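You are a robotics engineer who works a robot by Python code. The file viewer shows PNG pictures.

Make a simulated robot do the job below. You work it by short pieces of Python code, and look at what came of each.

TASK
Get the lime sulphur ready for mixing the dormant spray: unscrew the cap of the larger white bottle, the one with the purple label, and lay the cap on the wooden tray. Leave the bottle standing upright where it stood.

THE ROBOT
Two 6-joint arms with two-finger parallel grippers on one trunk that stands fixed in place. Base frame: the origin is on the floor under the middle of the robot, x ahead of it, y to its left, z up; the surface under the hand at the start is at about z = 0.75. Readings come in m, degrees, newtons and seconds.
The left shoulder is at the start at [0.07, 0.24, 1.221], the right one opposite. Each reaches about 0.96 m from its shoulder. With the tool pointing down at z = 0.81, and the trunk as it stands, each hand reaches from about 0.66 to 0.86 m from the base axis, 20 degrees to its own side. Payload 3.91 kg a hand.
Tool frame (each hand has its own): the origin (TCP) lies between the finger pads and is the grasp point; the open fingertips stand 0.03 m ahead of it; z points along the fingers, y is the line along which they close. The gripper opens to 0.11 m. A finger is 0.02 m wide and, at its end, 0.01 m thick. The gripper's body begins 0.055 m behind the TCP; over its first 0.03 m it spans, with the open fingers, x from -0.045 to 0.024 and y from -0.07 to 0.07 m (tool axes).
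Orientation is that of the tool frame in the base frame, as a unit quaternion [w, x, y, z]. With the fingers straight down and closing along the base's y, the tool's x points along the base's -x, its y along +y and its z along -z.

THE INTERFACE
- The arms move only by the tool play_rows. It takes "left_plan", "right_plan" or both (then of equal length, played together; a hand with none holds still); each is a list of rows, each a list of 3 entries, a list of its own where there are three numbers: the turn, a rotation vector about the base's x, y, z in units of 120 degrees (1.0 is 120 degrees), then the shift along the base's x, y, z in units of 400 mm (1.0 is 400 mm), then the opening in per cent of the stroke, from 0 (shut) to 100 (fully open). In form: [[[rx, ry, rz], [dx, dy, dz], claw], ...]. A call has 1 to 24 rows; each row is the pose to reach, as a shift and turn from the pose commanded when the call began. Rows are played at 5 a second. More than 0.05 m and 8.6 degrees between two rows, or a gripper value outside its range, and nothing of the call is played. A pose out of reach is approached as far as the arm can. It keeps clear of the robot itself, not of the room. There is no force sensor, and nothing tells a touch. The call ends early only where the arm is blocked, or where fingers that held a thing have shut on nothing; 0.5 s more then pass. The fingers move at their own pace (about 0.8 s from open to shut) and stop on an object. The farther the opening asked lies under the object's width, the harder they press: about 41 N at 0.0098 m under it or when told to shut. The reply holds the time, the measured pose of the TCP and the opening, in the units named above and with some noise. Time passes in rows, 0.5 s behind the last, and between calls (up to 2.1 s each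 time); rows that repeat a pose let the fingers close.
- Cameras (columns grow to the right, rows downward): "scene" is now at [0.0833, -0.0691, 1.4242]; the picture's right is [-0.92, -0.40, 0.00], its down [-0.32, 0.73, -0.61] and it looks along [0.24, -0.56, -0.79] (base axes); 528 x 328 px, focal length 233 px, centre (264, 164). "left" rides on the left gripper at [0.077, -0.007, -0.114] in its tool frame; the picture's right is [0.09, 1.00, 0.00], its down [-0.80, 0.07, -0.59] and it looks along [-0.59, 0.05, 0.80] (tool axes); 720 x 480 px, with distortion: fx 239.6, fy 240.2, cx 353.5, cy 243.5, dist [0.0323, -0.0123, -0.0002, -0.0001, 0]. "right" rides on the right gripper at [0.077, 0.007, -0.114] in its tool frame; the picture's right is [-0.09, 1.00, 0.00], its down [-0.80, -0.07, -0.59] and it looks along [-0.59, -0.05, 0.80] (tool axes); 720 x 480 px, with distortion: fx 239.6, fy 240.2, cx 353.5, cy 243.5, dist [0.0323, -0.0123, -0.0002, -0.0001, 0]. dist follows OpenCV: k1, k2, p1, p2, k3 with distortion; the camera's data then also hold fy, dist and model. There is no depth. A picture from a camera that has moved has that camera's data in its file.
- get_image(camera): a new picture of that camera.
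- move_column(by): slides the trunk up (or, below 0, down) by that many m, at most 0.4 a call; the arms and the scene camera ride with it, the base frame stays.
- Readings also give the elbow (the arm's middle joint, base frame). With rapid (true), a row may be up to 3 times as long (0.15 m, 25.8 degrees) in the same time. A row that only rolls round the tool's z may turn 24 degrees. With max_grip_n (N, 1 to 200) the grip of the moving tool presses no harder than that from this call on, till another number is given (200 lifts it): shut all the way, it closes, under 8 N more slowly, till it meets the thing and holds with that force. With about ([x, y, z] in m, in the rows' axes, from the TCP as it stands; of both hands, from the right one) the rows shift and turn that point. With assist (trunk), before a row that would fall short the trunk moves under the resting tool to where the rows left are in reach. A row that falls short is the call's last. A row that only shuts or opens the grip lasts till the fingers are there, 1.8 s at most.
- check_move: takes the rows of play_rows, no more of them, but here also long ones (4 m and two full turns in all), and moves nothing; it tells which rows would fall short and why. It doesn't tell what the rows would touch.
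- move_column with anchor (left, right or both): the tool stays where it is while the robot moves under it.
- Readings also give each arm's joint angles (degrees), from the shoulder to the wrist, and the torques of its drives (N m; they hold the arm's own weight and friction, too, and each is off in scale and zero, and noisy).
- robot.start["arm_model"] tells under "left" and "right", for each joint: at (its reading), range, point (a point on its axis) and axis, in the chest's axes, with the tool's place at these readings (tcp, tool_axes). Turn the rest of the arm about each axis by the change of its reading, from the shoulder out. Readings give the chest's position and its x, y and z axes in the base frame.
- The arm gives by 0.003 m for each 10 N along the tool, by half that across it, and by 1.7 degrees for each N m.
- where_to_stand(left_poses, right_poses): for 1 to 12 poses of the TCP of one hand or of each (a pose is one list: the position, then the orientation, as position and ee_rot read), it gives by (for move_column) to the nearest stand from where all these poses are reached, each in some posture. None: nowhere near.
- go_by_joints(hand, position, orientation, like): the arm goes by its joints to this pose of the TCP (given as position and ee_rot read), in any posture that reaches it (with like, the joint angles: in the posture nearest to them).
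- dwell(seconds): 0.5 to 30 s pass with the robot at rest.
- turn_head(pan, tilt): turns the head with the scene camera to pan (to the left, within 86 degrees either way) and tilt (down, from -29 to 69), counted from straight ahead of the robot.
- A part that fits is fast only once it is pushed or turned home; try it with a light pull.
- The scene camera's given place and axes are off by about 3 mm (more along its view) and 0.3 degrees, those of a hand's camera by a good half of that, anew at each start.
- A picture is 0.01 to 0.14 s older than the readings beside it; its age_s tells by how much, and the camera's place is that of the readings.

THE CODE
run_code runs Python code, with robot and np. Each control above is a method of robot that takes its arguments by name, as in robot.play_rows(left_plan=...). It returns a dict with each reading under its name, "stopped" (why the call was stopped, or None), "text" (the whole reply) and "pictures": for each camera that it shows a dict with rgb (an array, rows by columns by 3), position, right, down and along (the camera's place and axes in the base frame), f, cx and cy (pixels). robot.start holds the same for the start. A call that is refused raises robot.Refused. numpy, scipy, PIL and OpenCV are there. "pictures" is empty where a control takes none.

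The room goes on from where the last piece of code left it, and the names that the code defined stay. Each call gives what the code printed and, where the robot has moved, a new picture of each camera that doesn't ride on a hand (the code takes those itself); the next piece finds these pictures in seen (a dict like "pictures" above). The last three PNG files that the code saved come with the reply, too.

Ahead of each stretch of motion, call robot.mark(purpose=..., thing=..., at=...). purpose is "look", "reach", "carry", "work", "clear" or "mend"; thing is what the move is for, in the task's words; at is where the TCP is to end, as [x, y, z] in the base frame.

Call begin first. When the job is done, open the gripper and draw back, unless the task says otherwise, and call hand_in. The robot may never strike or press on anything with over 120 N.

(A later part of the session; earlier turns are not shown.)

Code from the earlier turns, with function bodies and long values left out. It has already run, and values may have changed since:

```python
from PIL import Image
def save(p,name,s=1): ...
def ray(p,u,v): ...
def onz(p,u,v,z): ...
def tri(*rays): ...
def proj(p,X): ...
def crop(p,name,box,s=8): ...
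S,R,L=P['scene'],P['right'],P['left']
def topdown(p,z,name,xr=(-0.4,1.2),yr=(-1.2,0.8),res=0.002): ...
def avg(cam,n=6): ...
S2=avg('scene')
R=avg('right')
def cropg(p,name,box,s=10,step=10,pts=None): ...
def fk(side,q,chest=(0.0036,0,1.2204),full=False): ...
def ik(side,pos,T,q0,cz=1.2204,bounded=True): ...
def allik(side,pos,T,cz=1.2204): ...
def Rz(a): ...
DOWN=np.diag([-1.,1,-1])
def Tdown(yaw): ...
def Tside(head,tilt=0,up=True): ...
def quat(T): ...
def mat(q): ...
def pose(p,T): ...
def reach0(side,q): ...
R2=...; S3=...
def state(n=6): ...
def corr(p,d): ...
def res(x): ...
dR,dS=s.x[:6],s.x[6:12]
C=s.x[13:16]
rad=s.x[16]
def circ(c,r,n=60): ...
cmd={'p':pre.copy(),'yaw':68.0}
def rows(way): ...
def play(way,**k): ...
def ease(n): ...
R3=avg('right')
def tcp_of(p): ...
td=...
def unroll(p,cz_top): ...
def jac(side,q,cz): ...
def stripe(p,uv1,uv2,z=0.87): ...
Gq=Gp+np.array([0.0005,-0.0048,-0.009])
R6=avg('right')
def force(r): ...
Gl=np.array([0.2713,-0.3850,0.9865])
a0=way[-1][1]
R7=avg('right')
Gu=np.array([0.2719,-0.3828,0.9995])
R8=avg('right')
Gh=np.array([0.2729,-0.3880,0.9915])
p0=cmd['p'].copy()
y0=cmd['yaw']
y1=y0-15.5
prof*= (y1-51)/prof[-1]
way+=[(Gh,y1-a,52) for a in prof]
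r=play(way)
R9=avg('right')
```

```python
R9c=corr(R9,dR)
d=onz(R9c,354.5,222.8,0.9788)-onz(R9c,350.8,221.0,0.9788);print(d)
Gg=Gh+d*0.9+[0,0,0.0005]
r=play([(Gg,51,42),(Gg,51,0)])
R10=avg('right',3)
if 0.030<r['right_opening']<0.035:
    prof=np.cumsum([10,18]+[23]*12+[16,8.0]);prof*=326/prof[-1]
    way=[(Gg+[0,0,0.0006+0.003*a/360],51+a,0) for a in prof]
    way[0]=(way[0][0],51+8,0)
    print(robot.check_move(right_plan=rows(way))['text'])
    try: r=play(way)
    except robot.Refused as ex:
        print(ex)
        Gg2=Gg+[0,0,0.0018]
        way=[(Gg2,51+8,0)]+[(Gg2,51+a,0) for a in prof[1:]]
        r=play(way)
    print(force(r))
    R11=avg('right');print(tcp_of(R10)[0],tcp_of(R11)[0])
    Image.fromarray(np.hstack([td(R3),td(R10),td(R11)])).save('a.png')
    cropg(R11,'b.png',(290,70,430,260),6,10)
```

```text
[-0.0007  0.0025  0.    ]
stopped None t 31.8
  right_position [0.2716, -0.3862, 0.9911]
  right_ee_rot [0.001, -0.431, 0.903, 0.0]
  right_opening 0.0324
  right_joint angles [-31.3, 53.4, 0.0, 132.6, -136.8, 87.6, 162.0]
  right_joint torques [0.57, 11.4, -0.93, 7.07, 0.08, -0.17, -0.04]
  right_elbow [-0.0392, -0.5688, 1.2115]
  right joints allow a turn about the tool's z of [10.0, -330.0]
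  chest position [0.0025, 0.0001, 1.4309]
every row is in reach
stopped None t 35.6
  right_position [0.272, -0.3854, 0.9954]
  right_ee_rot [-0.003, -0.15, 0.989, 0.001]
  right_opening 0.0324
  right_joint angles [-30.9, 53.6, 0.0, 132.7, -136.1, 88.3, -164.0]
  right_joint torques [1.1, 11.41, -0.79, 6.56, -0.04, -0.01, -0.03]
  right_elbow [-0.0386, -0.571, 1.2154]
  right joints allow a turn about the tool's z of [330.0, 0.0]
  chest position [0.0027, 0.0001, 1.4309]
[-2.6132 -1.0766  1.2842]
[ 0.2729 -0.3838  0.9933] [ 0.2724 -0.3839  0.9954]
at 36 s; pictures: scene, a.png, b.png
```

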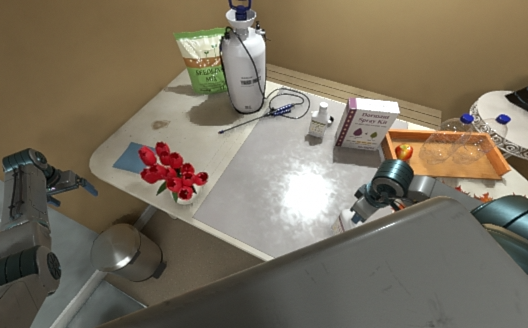

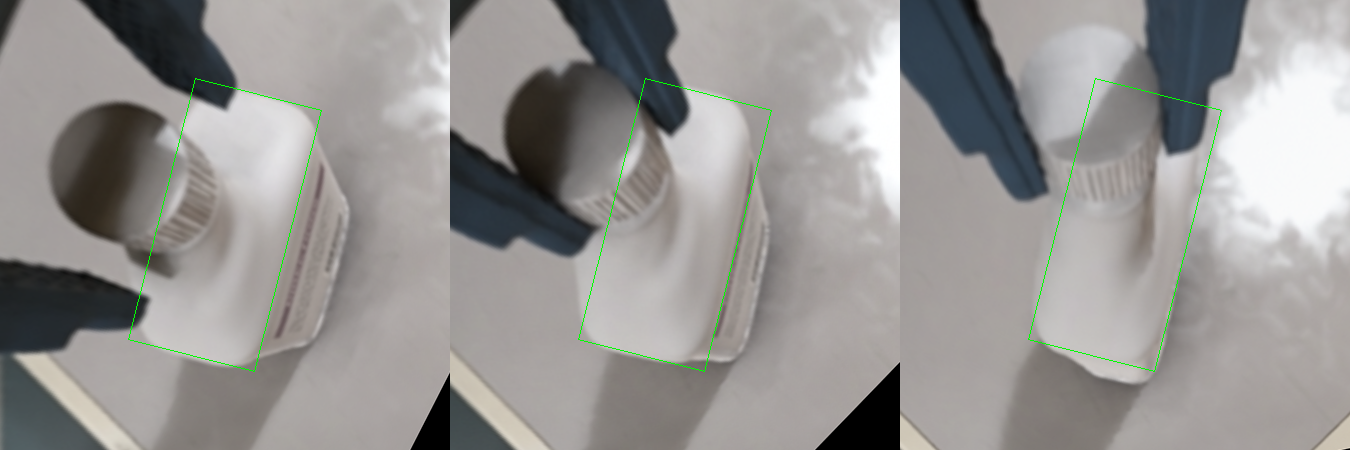

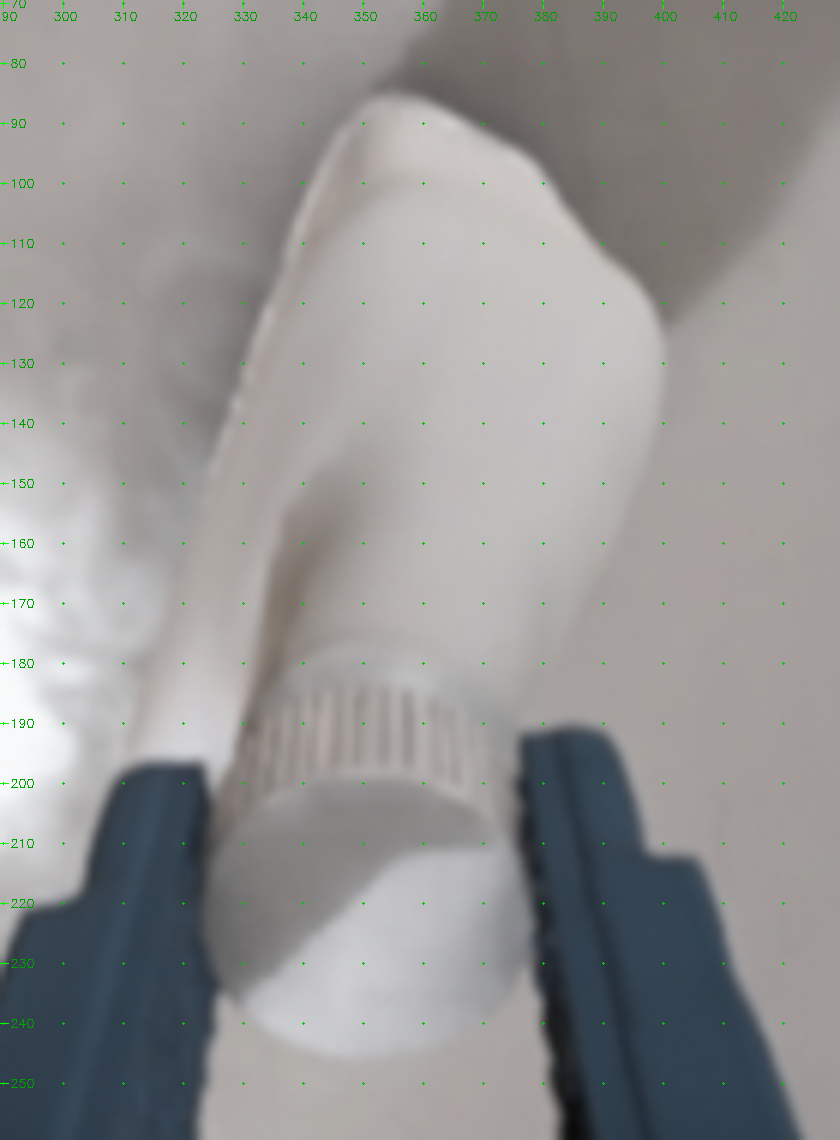

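```python
p0=cmd['p'].copy();Gu=p0+[0,0,0.007]
r=play([(p0+(Gu-p0)*s,cmd['yaw'],0) for s in (0.45,1.0)]);print(force(r))
R12=avg('right')
print(tcp_of(R11)[0],tcp_of(R12)[0],Gu)
cropg(R12,'b.png',(290,70,430,260),6,10)
```

```text
stopped None t 36.5
  right_position [0.2718, -0.3855, 1.0007]
  right_ee_rot [-0.002, -0.15, 0.989, 0.001]
  right_opening 0.0324
  right_joint angles [-30.8, 55.0, 0.0, 133.5, -135.1, 88.3, -162.7]
  right_joint torques [1.03, 12.31, -0.69, 6.68, 0.06, 0.05, 0.07]
  right_elbow [-0.0323, -0.576, 1.2169]
  right joints allow a turn about the tool's z of [330.0, -10.0]
  chest position [0.0027, 0.0001, 1.4309]
[-1.4597  0.5717 -1.3386]
[ 0.2724 -0.3839  0.9954] [ 0.2727 -0.3829  1.0019] [ 0.2722 -0.3857  1.0023]
at 36 s; pictures: scene, b.png
```

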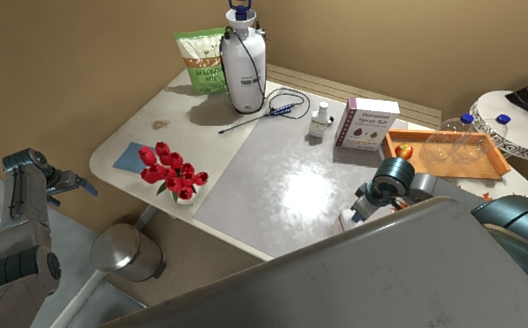

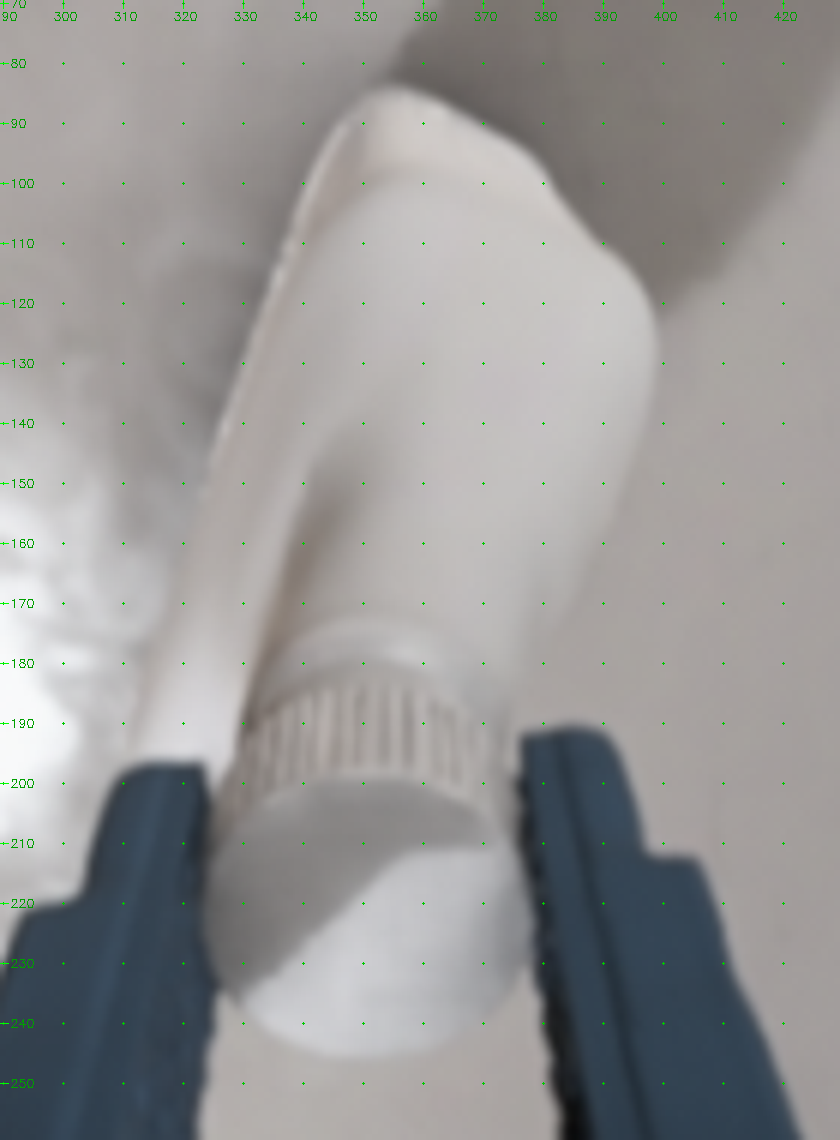

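```python
S5=avg('scene')
cropg(S5,'a.png',(375,105,520,190),9,10)
cropg(R,'b.png',(0,80,240,260),5,10)
cropg(S,'c.png',(205,10,330,120),9,10)
```

```text
at 36 s; pictures: a.png, b.png, c.png
```

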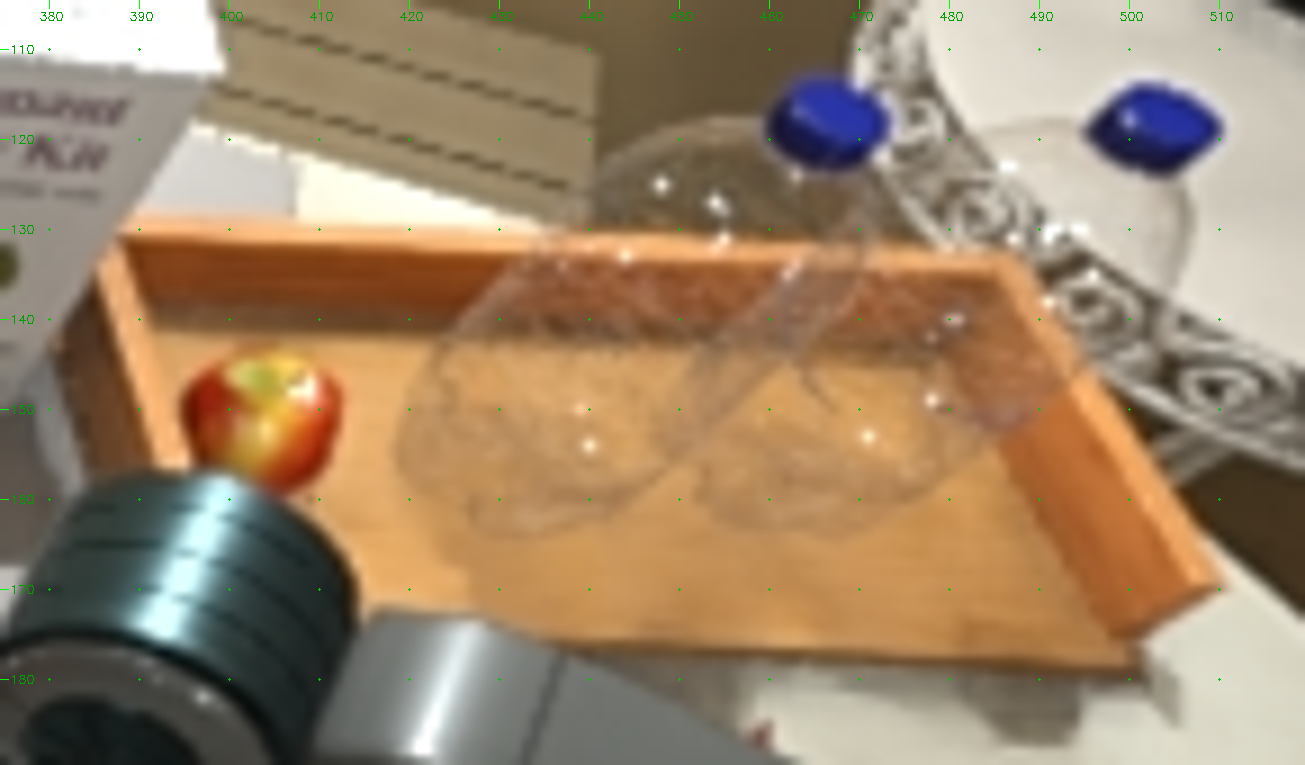

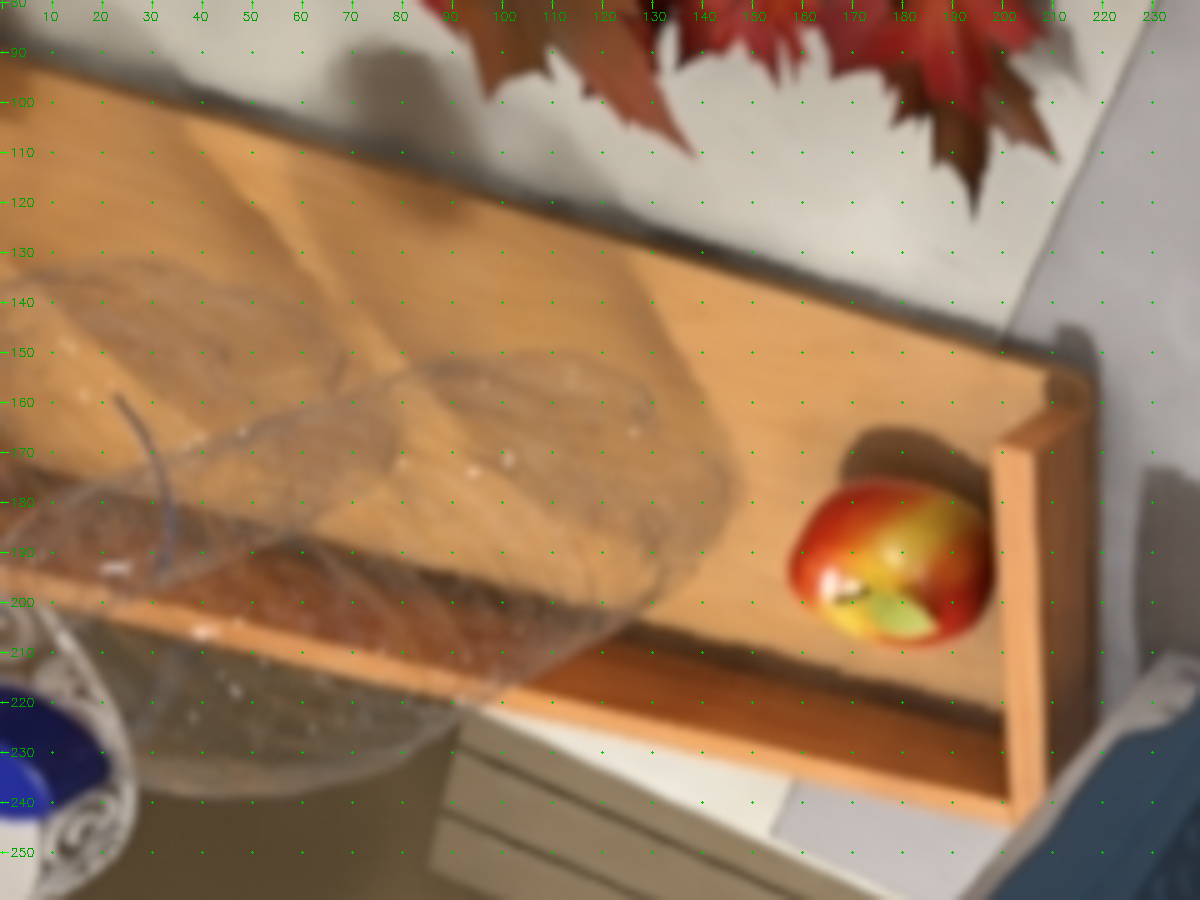

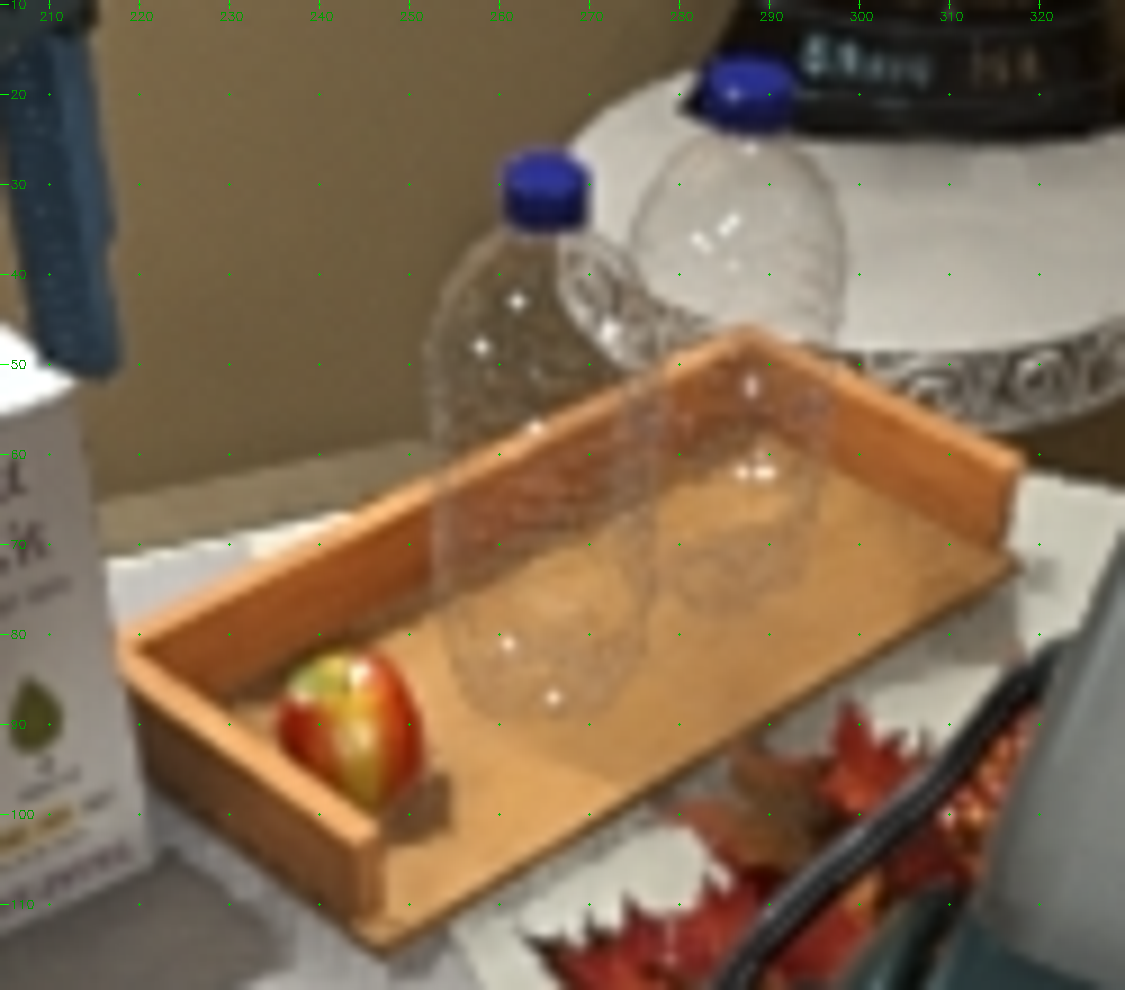

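```python
Sc,S2c,S5c,Rc,R7c,R12c=corr(S,dS),corr(S2,dS),corr(S5,dS),corr(R,dR),corr(R7,dR),corr(R12,dR)
print('front-left floor corner',tri(ray(Sc,247,114.3),ray(Rc,218.5,155.5),ray(R7c,218/2,388/2)))
print('wall top front',tri(ray(Sc,245,102),ray(Rc,202,169.5),ray(R7c,128/2,436/2)))
print('wall top back',tri(ray(Sc,218,82),ray(Rc,208,245),ray(S5c,385,129)))
print('front-right floor',tri(ray(Sc,317.5,72),ray(S5c,501,178.3)))
print('apple',tri(ray(Sc,243.5,90.5),ray(Rc,178,192),ray(S5c,403.5,151.3)))
print('pet1',tri(ray(Sc,265.3,29),ray(S5c,467.5,117),ray(S2c,1554/3,198/3)))
print('pet2',tri(ray(Sc,288,18),ray(S5c,503.7,118)))
print('box top corner',tri(ray(Sc,213,52),ray(S5c,399.5,112.5),ray(S2c,1294/3,193/3)))
print('mat corner',tri(ray(corr(R2,dR),1024/2,85/2),ray(corr(R3,dR),1075/2,77/2),ray(corr(R6,dR),1023/2,315/2)))
print('leaf',tri(ray(Rc,194,123),ray(R7c,121/2,322/2),ray(Sc,263,113.5)))
topdown(Rc,0.765,'a.png',xr=(0.25,0.7),yr=(-1.1,-0.6),res=0.0005)
topdown(Sc,0.765,'b.png',xr=(0.25,0.7),yr=(-1.1,-0.6),res=0.0005)
topdown(R12c,0.765,'c.png',xr=(0.25,0.7),yr=(-1.1,-0.6),res=0.0005)
```

```text
front-left floor corner (array([ 0.4449, -0.7354,  0.7564]), [np.float64(0.004557148335370747), np.float64(4.5222733666734565e-05), np.float64(0.004538062640537695)])
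wall top front (array([ 0.4559, -0.7486,  0.8128]), [np.float64(0.0009567842091013414), np.float64(0.0005512375545095916), np.float64(0.000413254231911322)])
wall top back (array([ 0.6403, -0.83  ,  0.8068]), [np.float64(0.007899739481045994), np.float64(0.007412539936425442), np.float64(0.0010807679287989547)])
front-right floor (array([ 0.2586, -1.1686,  0.7592]), [np.float64(0.0015024818674506542), np.float64(0.001502481867450399)])
apple (array([ 0.5059, -0.8346,  0.7968]), [np.float64(0.0014807700686878425), np.float64(0.0017927656850588163), np.float64(0.0012420681059034174)])
pet1 (array([ 0.4577, -0.9565,  1.009 ]), [np.float64(0.0015065531570693524), np.float64(4.3643125376604215e-05), np.float64(0.0015406017870652352)])
pet2 (array([ 0.4005, -1.052 ,  1.0248]), [np.float64(3.951535853253634e-05), np.float64(3.951535853287603e-05)])
box top corner (array([ 0.5819, -0.7643,  0.9828]), [np.float64(0.002176291430863102), np.float64(0.0007829607731712902), np.float64(0.002575635693830988)])
mat corner (array([ 0.05  , -0.3822,  0.7624]), [np.float64(0.000599546324224574), np.float64(0.0007187983768627963), np.float64(0.0012262030279987977)])
leaf (array([ 0.3723, -0.7306,  0.7989]), [np.float64(0.0007118730870400192), np.float64(0.0031497856300788814), np.float64(0.0035785903632433677)])
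at 36 s; pictures: a.png, b.png, c.png
```

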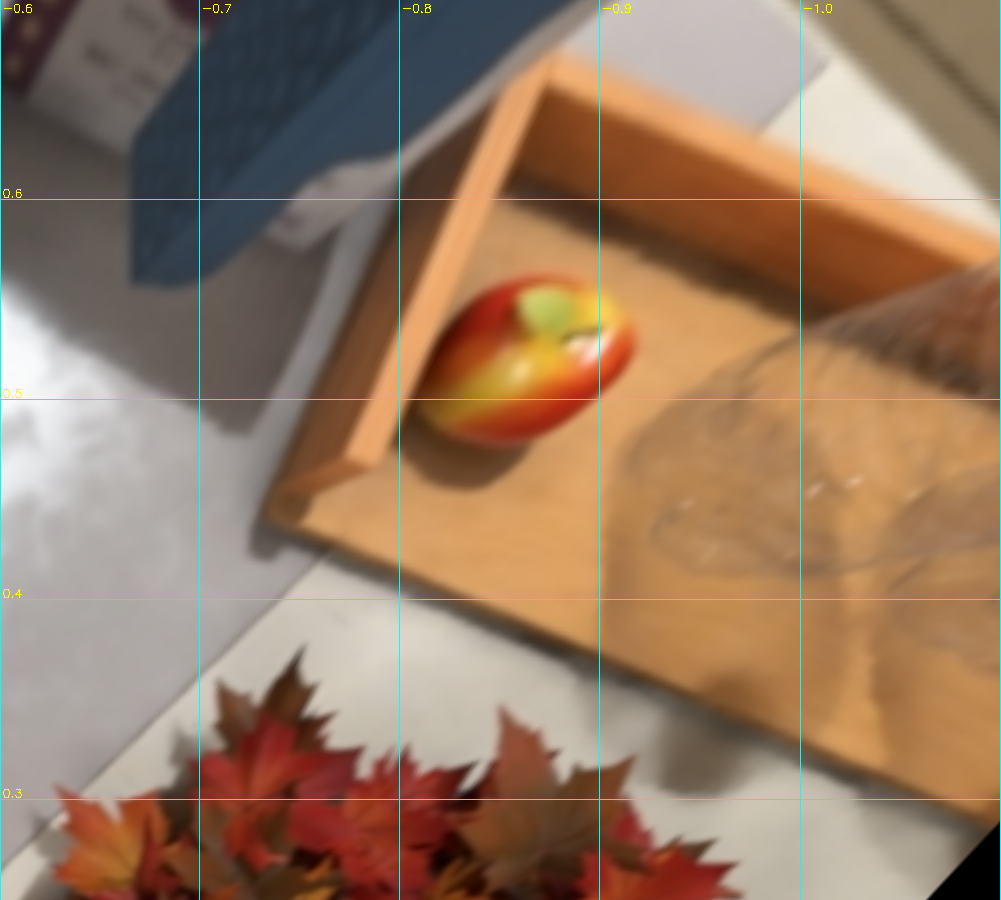

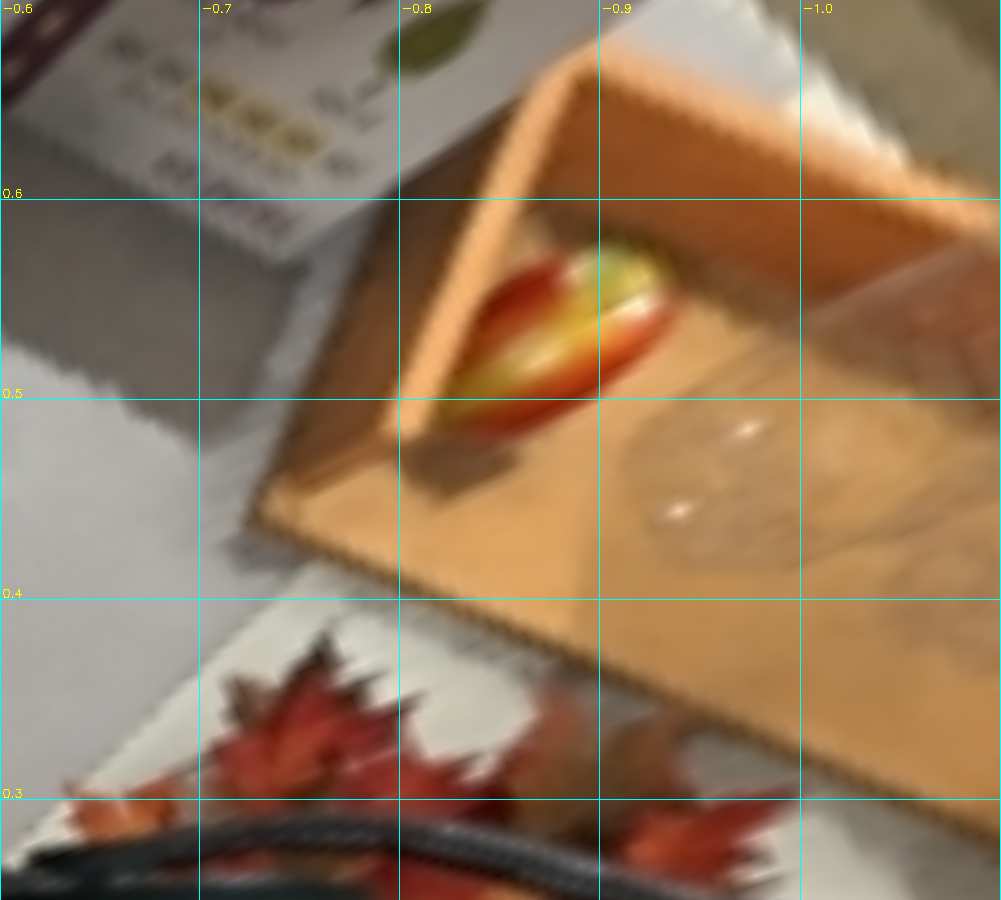

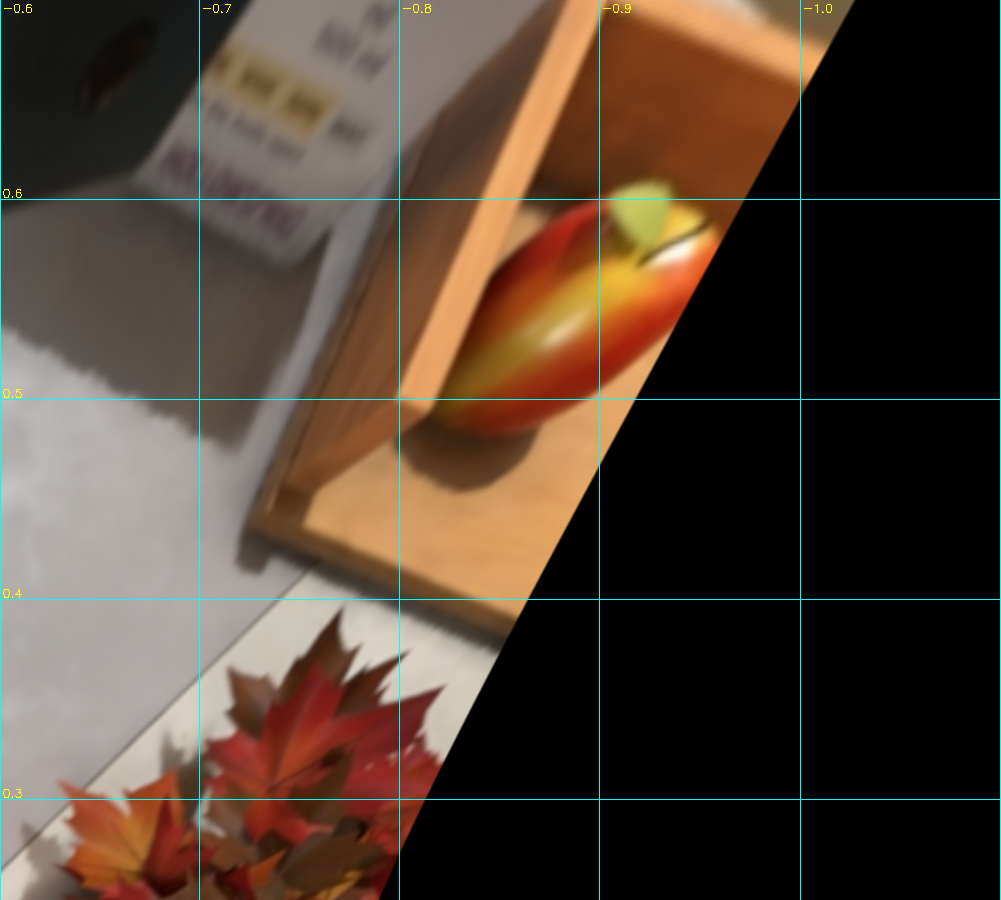

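```python
t_,T_=tcp_of(R12)
def intool(p,u,v,x):
    t,T=tcp_of(p);o,d=ray(corr(p,dR),u,v);o=T.T@(o-t);d=T.T@d;return o+d*(x-o[0])/d[0]
print('body',intool(R12,57,452,0.02),intool(R12,654,435,0.02),intool(R12,140,342,0.02),intool(R12,562,318,0.02))
print('finger',intool(R12,390,191,0.01),intool(R12,397,211,0.01),intool(R12,406,213,0.01),intool(R12,424,263,0.01))
print('cap',intool(R12,351,198.5,0.017),intool(R12,351,183.7,0.017),intool(R12,350,245.8,-0.017))
def boxd(q,lo,hi): return np.linalg.norm(np.maximum(0,np.maximum(np.array(lo)-q,q-np.array(hi))),axis=-1)
AP=np.array([0.506,-0.835,0.795]);PET=np.array([0.458,-0.957,0.88]);E0=np.array([0.445,-0.74]);un=np.array([-0.393,-0.92]);nn=np.array([0.92,-0.393])
def clear(P,yaw,AP=AP,PET=PET):
    T=Tdown(yaw);t=np.array([*P,0.792])
    f=lambda X:(np.atleast_2d(X)-t)@T
    wall=np.array([[*(np.array([0.452,-0.755])+nn*s),0.813] for s in np.arange(0,0.15,0.005)])
    def dist(X):
        q=f(X);return min(boxd(q,[-.01,-.034,0],[.01,.034,.03]).min(),boxd(q,[-.01,-.040,-.055],[.01,.040,.005]).min(),boxd(q,[-.045,-.072,-.15],[.024,.072,-.055]).min(),boxd(q,[0,-.035,-.15],[.105,.035,-.09]).min())
    return np.array([dist(AP)-0.031,dist(PET)-0.049,dist(wall),dist([0.572,-0.752,0.89]),(np.array(P)-E0)@nn-0.017])
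for yaw in range(-130,-20,10):
    best=max(((min(clear((x,y),yaw)*[1,0.6,1,0.6,1]),x,y) for x in np.arange(0.41,0.46,0.002) for y in np.arange(-0.87,-0.79,0.002)))
    print(yaw,np.round(best,4),clear(best[1:],yaw))
for cz in (1.43,1.36,1.32,1.28):
  for z in (0.79,0.90,0.95,1.0):
    q,e=ik('right',np.array([0.438,-0.83,z]),Tdown(-65),[20,55,0,50,-125,80,-155],cz,False);print(cz,z,q.round(0),round(e,3))
```

```text
body [ 0.02   -0.0552 -0.0989] [ 0.02    0.0554 -0.0989] [ 0.02   -0.0551 -0.0752] [ 0.02    0.0558 -0.0748]
finger [0.01   0.0257 0.0292] [0.01   0.0264 0.0032] [0.01   0.0307 0.0003] [ 0.01    0.0308 -0.0402]
cap [0.017  0.0017 0.0086] [0.017  0.0016 0.0292] [-0.017  -0.0022  0.0106]
-130 [ 0.0041  0.434  -0.82  ] [0.0041 0.0073 0.0505 0.0448 0.0043]
-120 [ 0.0038  0.43   -0.828 ] [0.0056 0.0063 0.0606 0.0592 0.0038]
-110 [ 0.0051  0.428  -0.836 ] [0.0064 0.0094 0.0655 0.0752 0.0051]
-100 [ 0.0064  0.426  -0.844 ] [0.0083 0.0117 0.0624 0.0935 0.0064]
-90 [ 0.008  0.426 -0.848] [0.0091 0.015  0.0567 0.1032 0.008 ]
-80 [ 0.009  0.426 -0.852] [0.0107 0.015  0.0525 0.1018 0.0095]
-70 [ 0.01   0.448 -0.802] [0.01   0.0551 0.0104 0.0616 0.0101]
-60 [ 0.0114  0.448  -0.808 ] [0.0114 0.04   0.0125 0.0634 0.0125]
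-50 [ 0.0139  0.448  -0.812 ] [0.0139 0.0248 0.014  0.0616 0.0141]
-40 [ 0.011  0.446 -0.81 ] [0.021  0.0183 0.0119 0.0553 0.0114]
-30 [ 0.0095  0.446  -0.808 ] [0.0245 0.0158 0.0102 0.0535 0.0106]
1.43 0.79 [  34.   45.    0.    6. -137.   51. -170.] 0.232
1.43 0.9 [  43.   50.    0.    6. -142.   66. -171.] 0.014
1.43 0.95 [  28.   54.    0.   30. -134.   78. -161.] 0.0
1.43 1.0 [  24.   58.    0.   41. -129.   84. -155.] 0.0
1.36 0.79 [  39.   48.    0.    6. -140.   60. -171.] 0.086
1.36 0.9 [  26.   55.    0.   35. -131.   81. -158.] 0.0
1.36 0.95 [  23.   60.    0.   44. -127.   86. -154.] 0.0
1.36 1.0 [  21.   64.    0.   49. -123.   90. -151.] 0.0
1.32 0.79 [  43.   50.    0.    6. -142.   66. -171.] 0.014
1.32 0.9 [  23.   59.    0.   42. -128.   85. -155.] 0.0
1.32 0.95 [  21.   63.    0.   48. -124.   90. -151.] 0.0
1.32 1.0 [  21.   67.    0.   53. -121.   94. -149.] 0.0
1.28 0.79 [  30.   53.    0.   27. -135.   76. -162.] 0.0
1.28 0.9 [  21.   62.    0.   47. -125.   89. -152.] 0.0
1.28 0.95 [  21.   66.    0.   52. -122.   93. -149.] 0.0
1.28 1.0 [  23.   69.    0.   55. -120.   97. -148.] 0.0
at 36 s; pictures: none, as the robot has not moved
```

```python
p0=cmd['p'].copy();y0=cmd['yaw']
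P1=np.array([0.425,-0.52]);P2=np.array([0.446,-0.818])
robot.mark(purpose="carry",thing="cap, to the wooden tray",at=[0.446,-0.818,0.791])
way=[([p0[0],p0[1],z],y0,0) for z in (1.010,1.022,1.034)]
ts=np.linspace(0,1,400);B=np.outer((1-ts)**2,p0[:2])+np.outer(2*ts*(1-ts),P1)+np.outer(ts**2,P2)
sl=np.r_[0,np.cumsum(np.linalg.norm(np.diff(B,axis=0),axis=1))]
w=np.cumsum([0.15,0.45,0.8]+[1]*8+[0.8,0.5,0.2]);w/=w[-1]
for s in w:
    xy=[np.interp(s*sl[-1],sl,B[:,k]) for k in (0,1)]
    way.append(([*xy,1.040-0.022*s],y0+(300-y0)*s,0))
ck=robot.check_move(right_plan=rows(way))['text'];print(ck)
if 'every row' in ck:
    r=play(way)
    R13=avg('right');save(R13,'right.png',2)
    print(tcp_of(R13)[0])
    topdown(corr(R13,dR),0.76,'c.png',xr=(0.25,0.7),yr=(-1.1,-0.6),res=0.0005)
```

```text
every row is in reach
stopped None t 41.1
  right_position [0.4455, -0.818, 1.0176]
  right_ee_rot [-0.002, 0.499, 0.867, 0.001]
  right_opening 0.0324
  right_joint angles [20.6, 59.6, 0.0, 47.4, -125.9, 86.5, -155.9]
  right_joint torques [10.04, 24.09, -0.81, 5.68, 0.04, 0.18, 0.03]
  right_elbow [0.1622, -0.5941, 1.2446]
  right joints allow a turn about the tool's z of [320.0, -10.0]
  chest position [0.0044, -0.0011, 1.4307]
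[ 0.4464 -0.8166  1.0179]
at 41 s; pictures: scene, right.png, c.png
```

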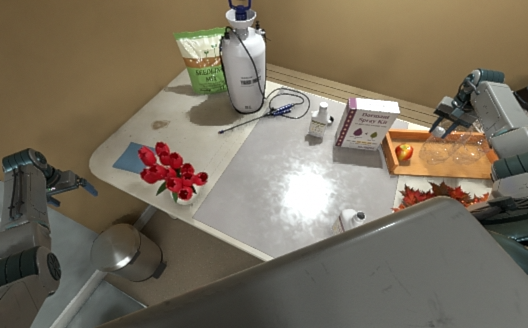

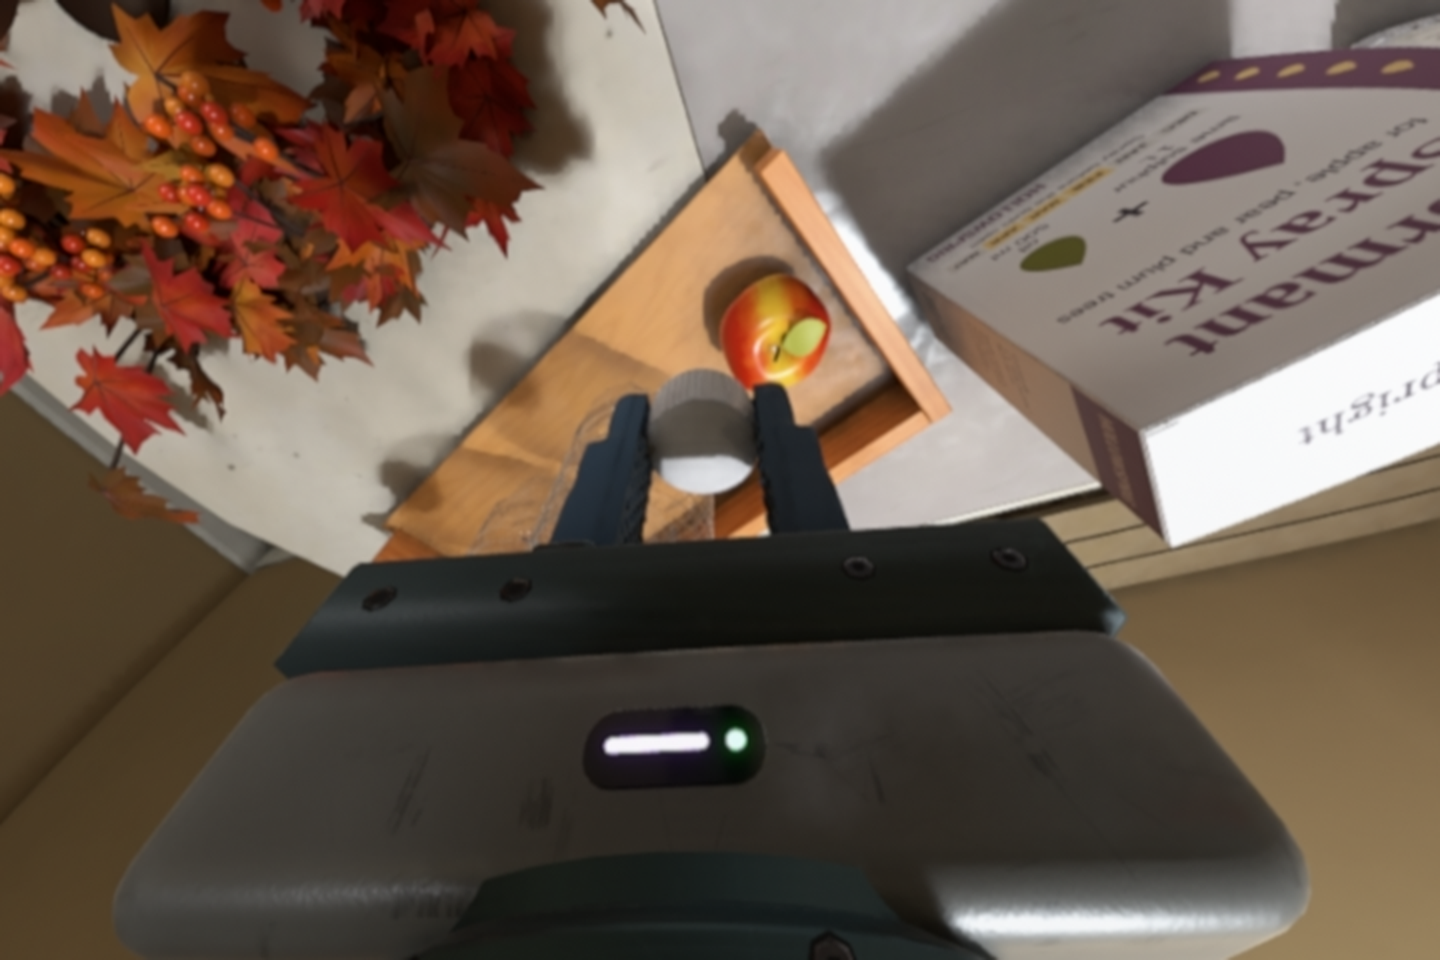

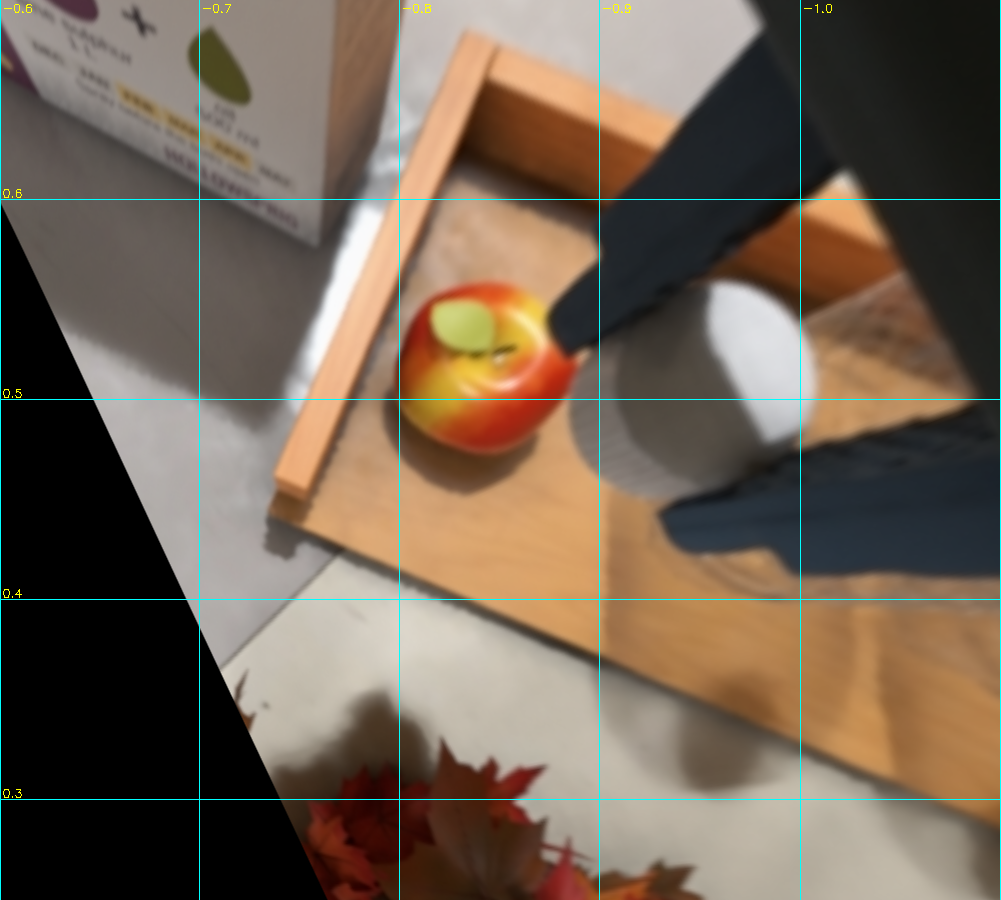

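```python
R13c=corr(R13,dR)
cropg(R13,'a.png',(330,55,440,205),7,10)
Xa,e=tri(ray(R13c,387.7,166),ray(Rc,178,192),ray(Sc,243.5,90.5));print(Xa,e)
for uv in [(360,167),(415.5,163),(388,137)]:
    o,d=ray(R13c,*uv);print(np.linalg.norm(np.cross(Xa-o,d)))
print('corner',tri(ray(Rc,218.5,155.5),ray(R13c,379,64.5)))
print('wall',tri(ray(Rc,202,169.5),ray(R7c,128/2,436/2),ray(R13c,384,80)))
print('edge',[onz(R13c,*uv,0.76) for uv in [(379,64.5),(288,167),(194,262)]])
def clear(P,yaw):
    T=Tdown(yaw);t=np.array([*P,0.792])
    f=lambda X:(np.atleast_2d(X)-t)@T
    wall=np.array([[*(np.array([0.452,-0.753])+nn*s),0.813] for s in np.arange(0,0.15,0.005)])
    def dist(X):
        q=f(X);return min(boxd(q,[-.01,-.031,0],[.01,.031,.03]).min(),boxd(q,[-.01,-.036,-.055],[.01,.036,.002]).min(),boxd(q,[-.045,-.06,-.15],[.024,.06,-.055]).min(),boxd(q,[0,-.035,-.15],[.105,.035,-.09]).min())
    return np.array([dist(Xa)-0.036,dist(PET)-0.049,dist(wall),dist([0.572,-0.752,0.89]),(np.array(P)-[0.441,-0.735])@nn-0.017])
for yaw in range(-90,-50,5):
    best=max(((min(clear((x,y),yaw)*[1,0.5,1,0.6,1]),x,y) for x in np.arange(0.41,0.46,0.002) for y in np.arange(-0.87,-0.79,0.002)))
    print(yaw,np.round(best,4),clear(best[1:],yaw))
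for P_ in [(0.446,-0.818),(0.438,-0.82),(0.434,-0.828),(0.442,-0.81)]: print(P_,clear(P_,-60))
```

```text
[ 0.5031 -0.8277  0.8041] [np.float64(0.0013860393259477273), np.float64(0.002509848613481163), np.float64(0.0015705626456385545)]
0.03643469999327141
0.037975423631465985
0.03612757245759825
corner (array([ 0.4443, -0.7342,  0.7584]), [np.float64(0.00017557552305453122), np.float64(0.00017557552305445795)])
wall (array([ 0.4526, -0.7454,  0.8166]), [np.float64(0.0016848542328467108), np.float64(0.000748013103395327), np.float64(0.001631833378856123)])
edge [array([ 0.444 , -0.7343,  0.76  ]), array([ 0.3769, -0.9047,  0.76  ]), array([ 0.2598, -1.1729,  0.76  ])]
-90 [ 0.0085  0.422  -0.846 ] [0.0099 0.017  0.0619 0.114  0.0091]
-85 [ 0.0091  0.422  -0.846 ] [0.0104 0.0197 0.0587 0.1128 0.0091]
-80 [ 0.0098  0.422  -0.848 ] [0.0114 0.0196 0.0574 0.1135 0.0099]
-75 [ 0.0099  0.422  -0.848 ] [0.0116 0.0206 0.055  0.1137 0.0099]
-70 [ 0.0099  0.422  -0.848 ] [0.0112 0.0207 0.053  0.1148 0.0099]
-65 [ 0.0099  0.422  -0.848 ] [0.0105 0.02   0.0514 0.1165 0.0099]
-60 [ 0.0092  0.422  -0.848 ] [0.0103 0.0184 0.0501 0.1179 0.0099]
-55 [ 0.0088  0.422  -0.846 ] [0.0101 0.0176 0.0479 0.1168 0.0091]
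(0.446, -0.818) [-0.0077  0.0324  0.0274  0.0821  0.0202]
(0.438, -0.82) [-0.0024  0.0346  0.0324  0.09    0.0136]
(0.434, -0.828) [-0.0018  0.0297  0.0366  0.0975  0.0131]
(0.442, -0.81) [0.0008 0.0413 0.0216 0.0816 0.0134]
at 41 s; pictures: a.png
```

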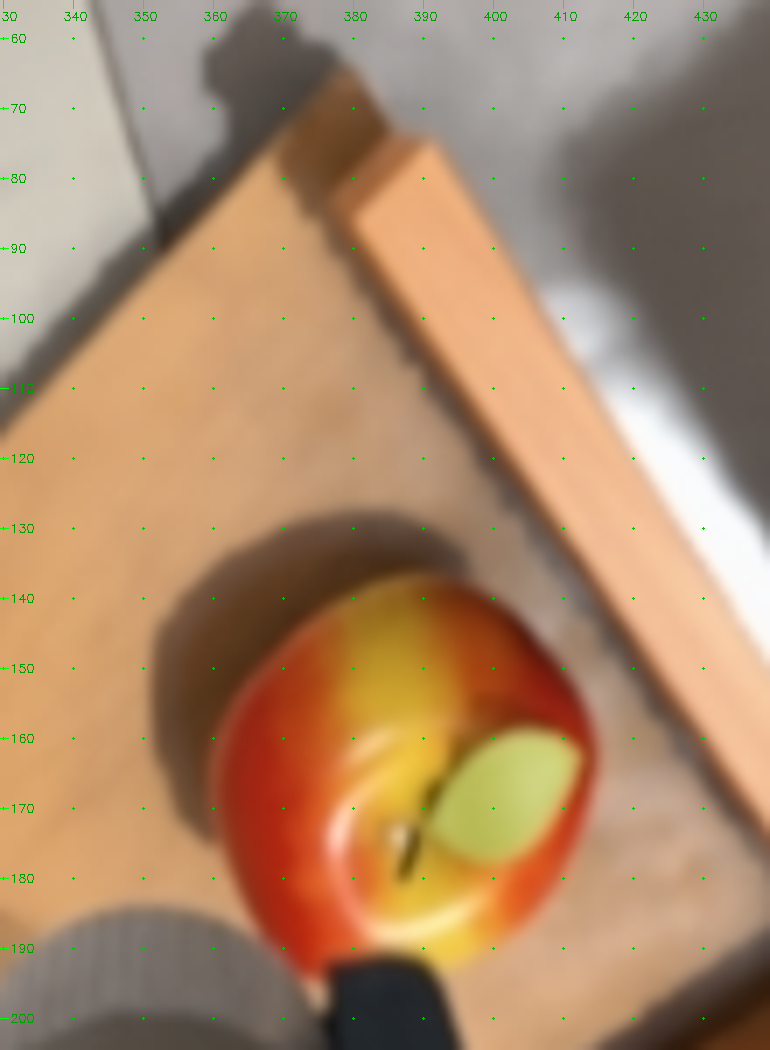

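```python
def boxpts(lo,hi,n=12):
    out=[]
    for ax in range(3):
        for a in (0,1):
            for b in (0,1):
                for s in np.linspace(0,1,n):
                    w=[0,0,0];w[ax]=s;w[(ax+1)%3]=a;w[(ax+2)%3]=b
                    out.append(np.array(lo)+(np.array(hi)-lo)*w)
    return np.array(out)
bp=boxpts([-.045,-.06,-.15],[.024,.06,-.055])
def bright(p): g=dict(p);g['rgb']=(255*(p['rgb']/255.)**0.6).astype('u1');return g
cropg(bright(corr(S3,dS)),'a.png',(0,140,110,220),9,20,bp@DOWN.T+[0.6852,0.4631,0.909])
cropg(bright(S2c),'b.png',(380,0,520,90),7,20,bp@DOWN.T+[0.3843,-0.4315,1.1927])
Lw=avg('left');t_,T_=tcp_of(R13)
S6=avg('scene');cropg(bright(corr(S6,dS)),'c.png',(410,60,528,170),8,20,bp@T_.T+t_)
```

```text
at 41 s; pictures: a.png, b.png, c.png
```

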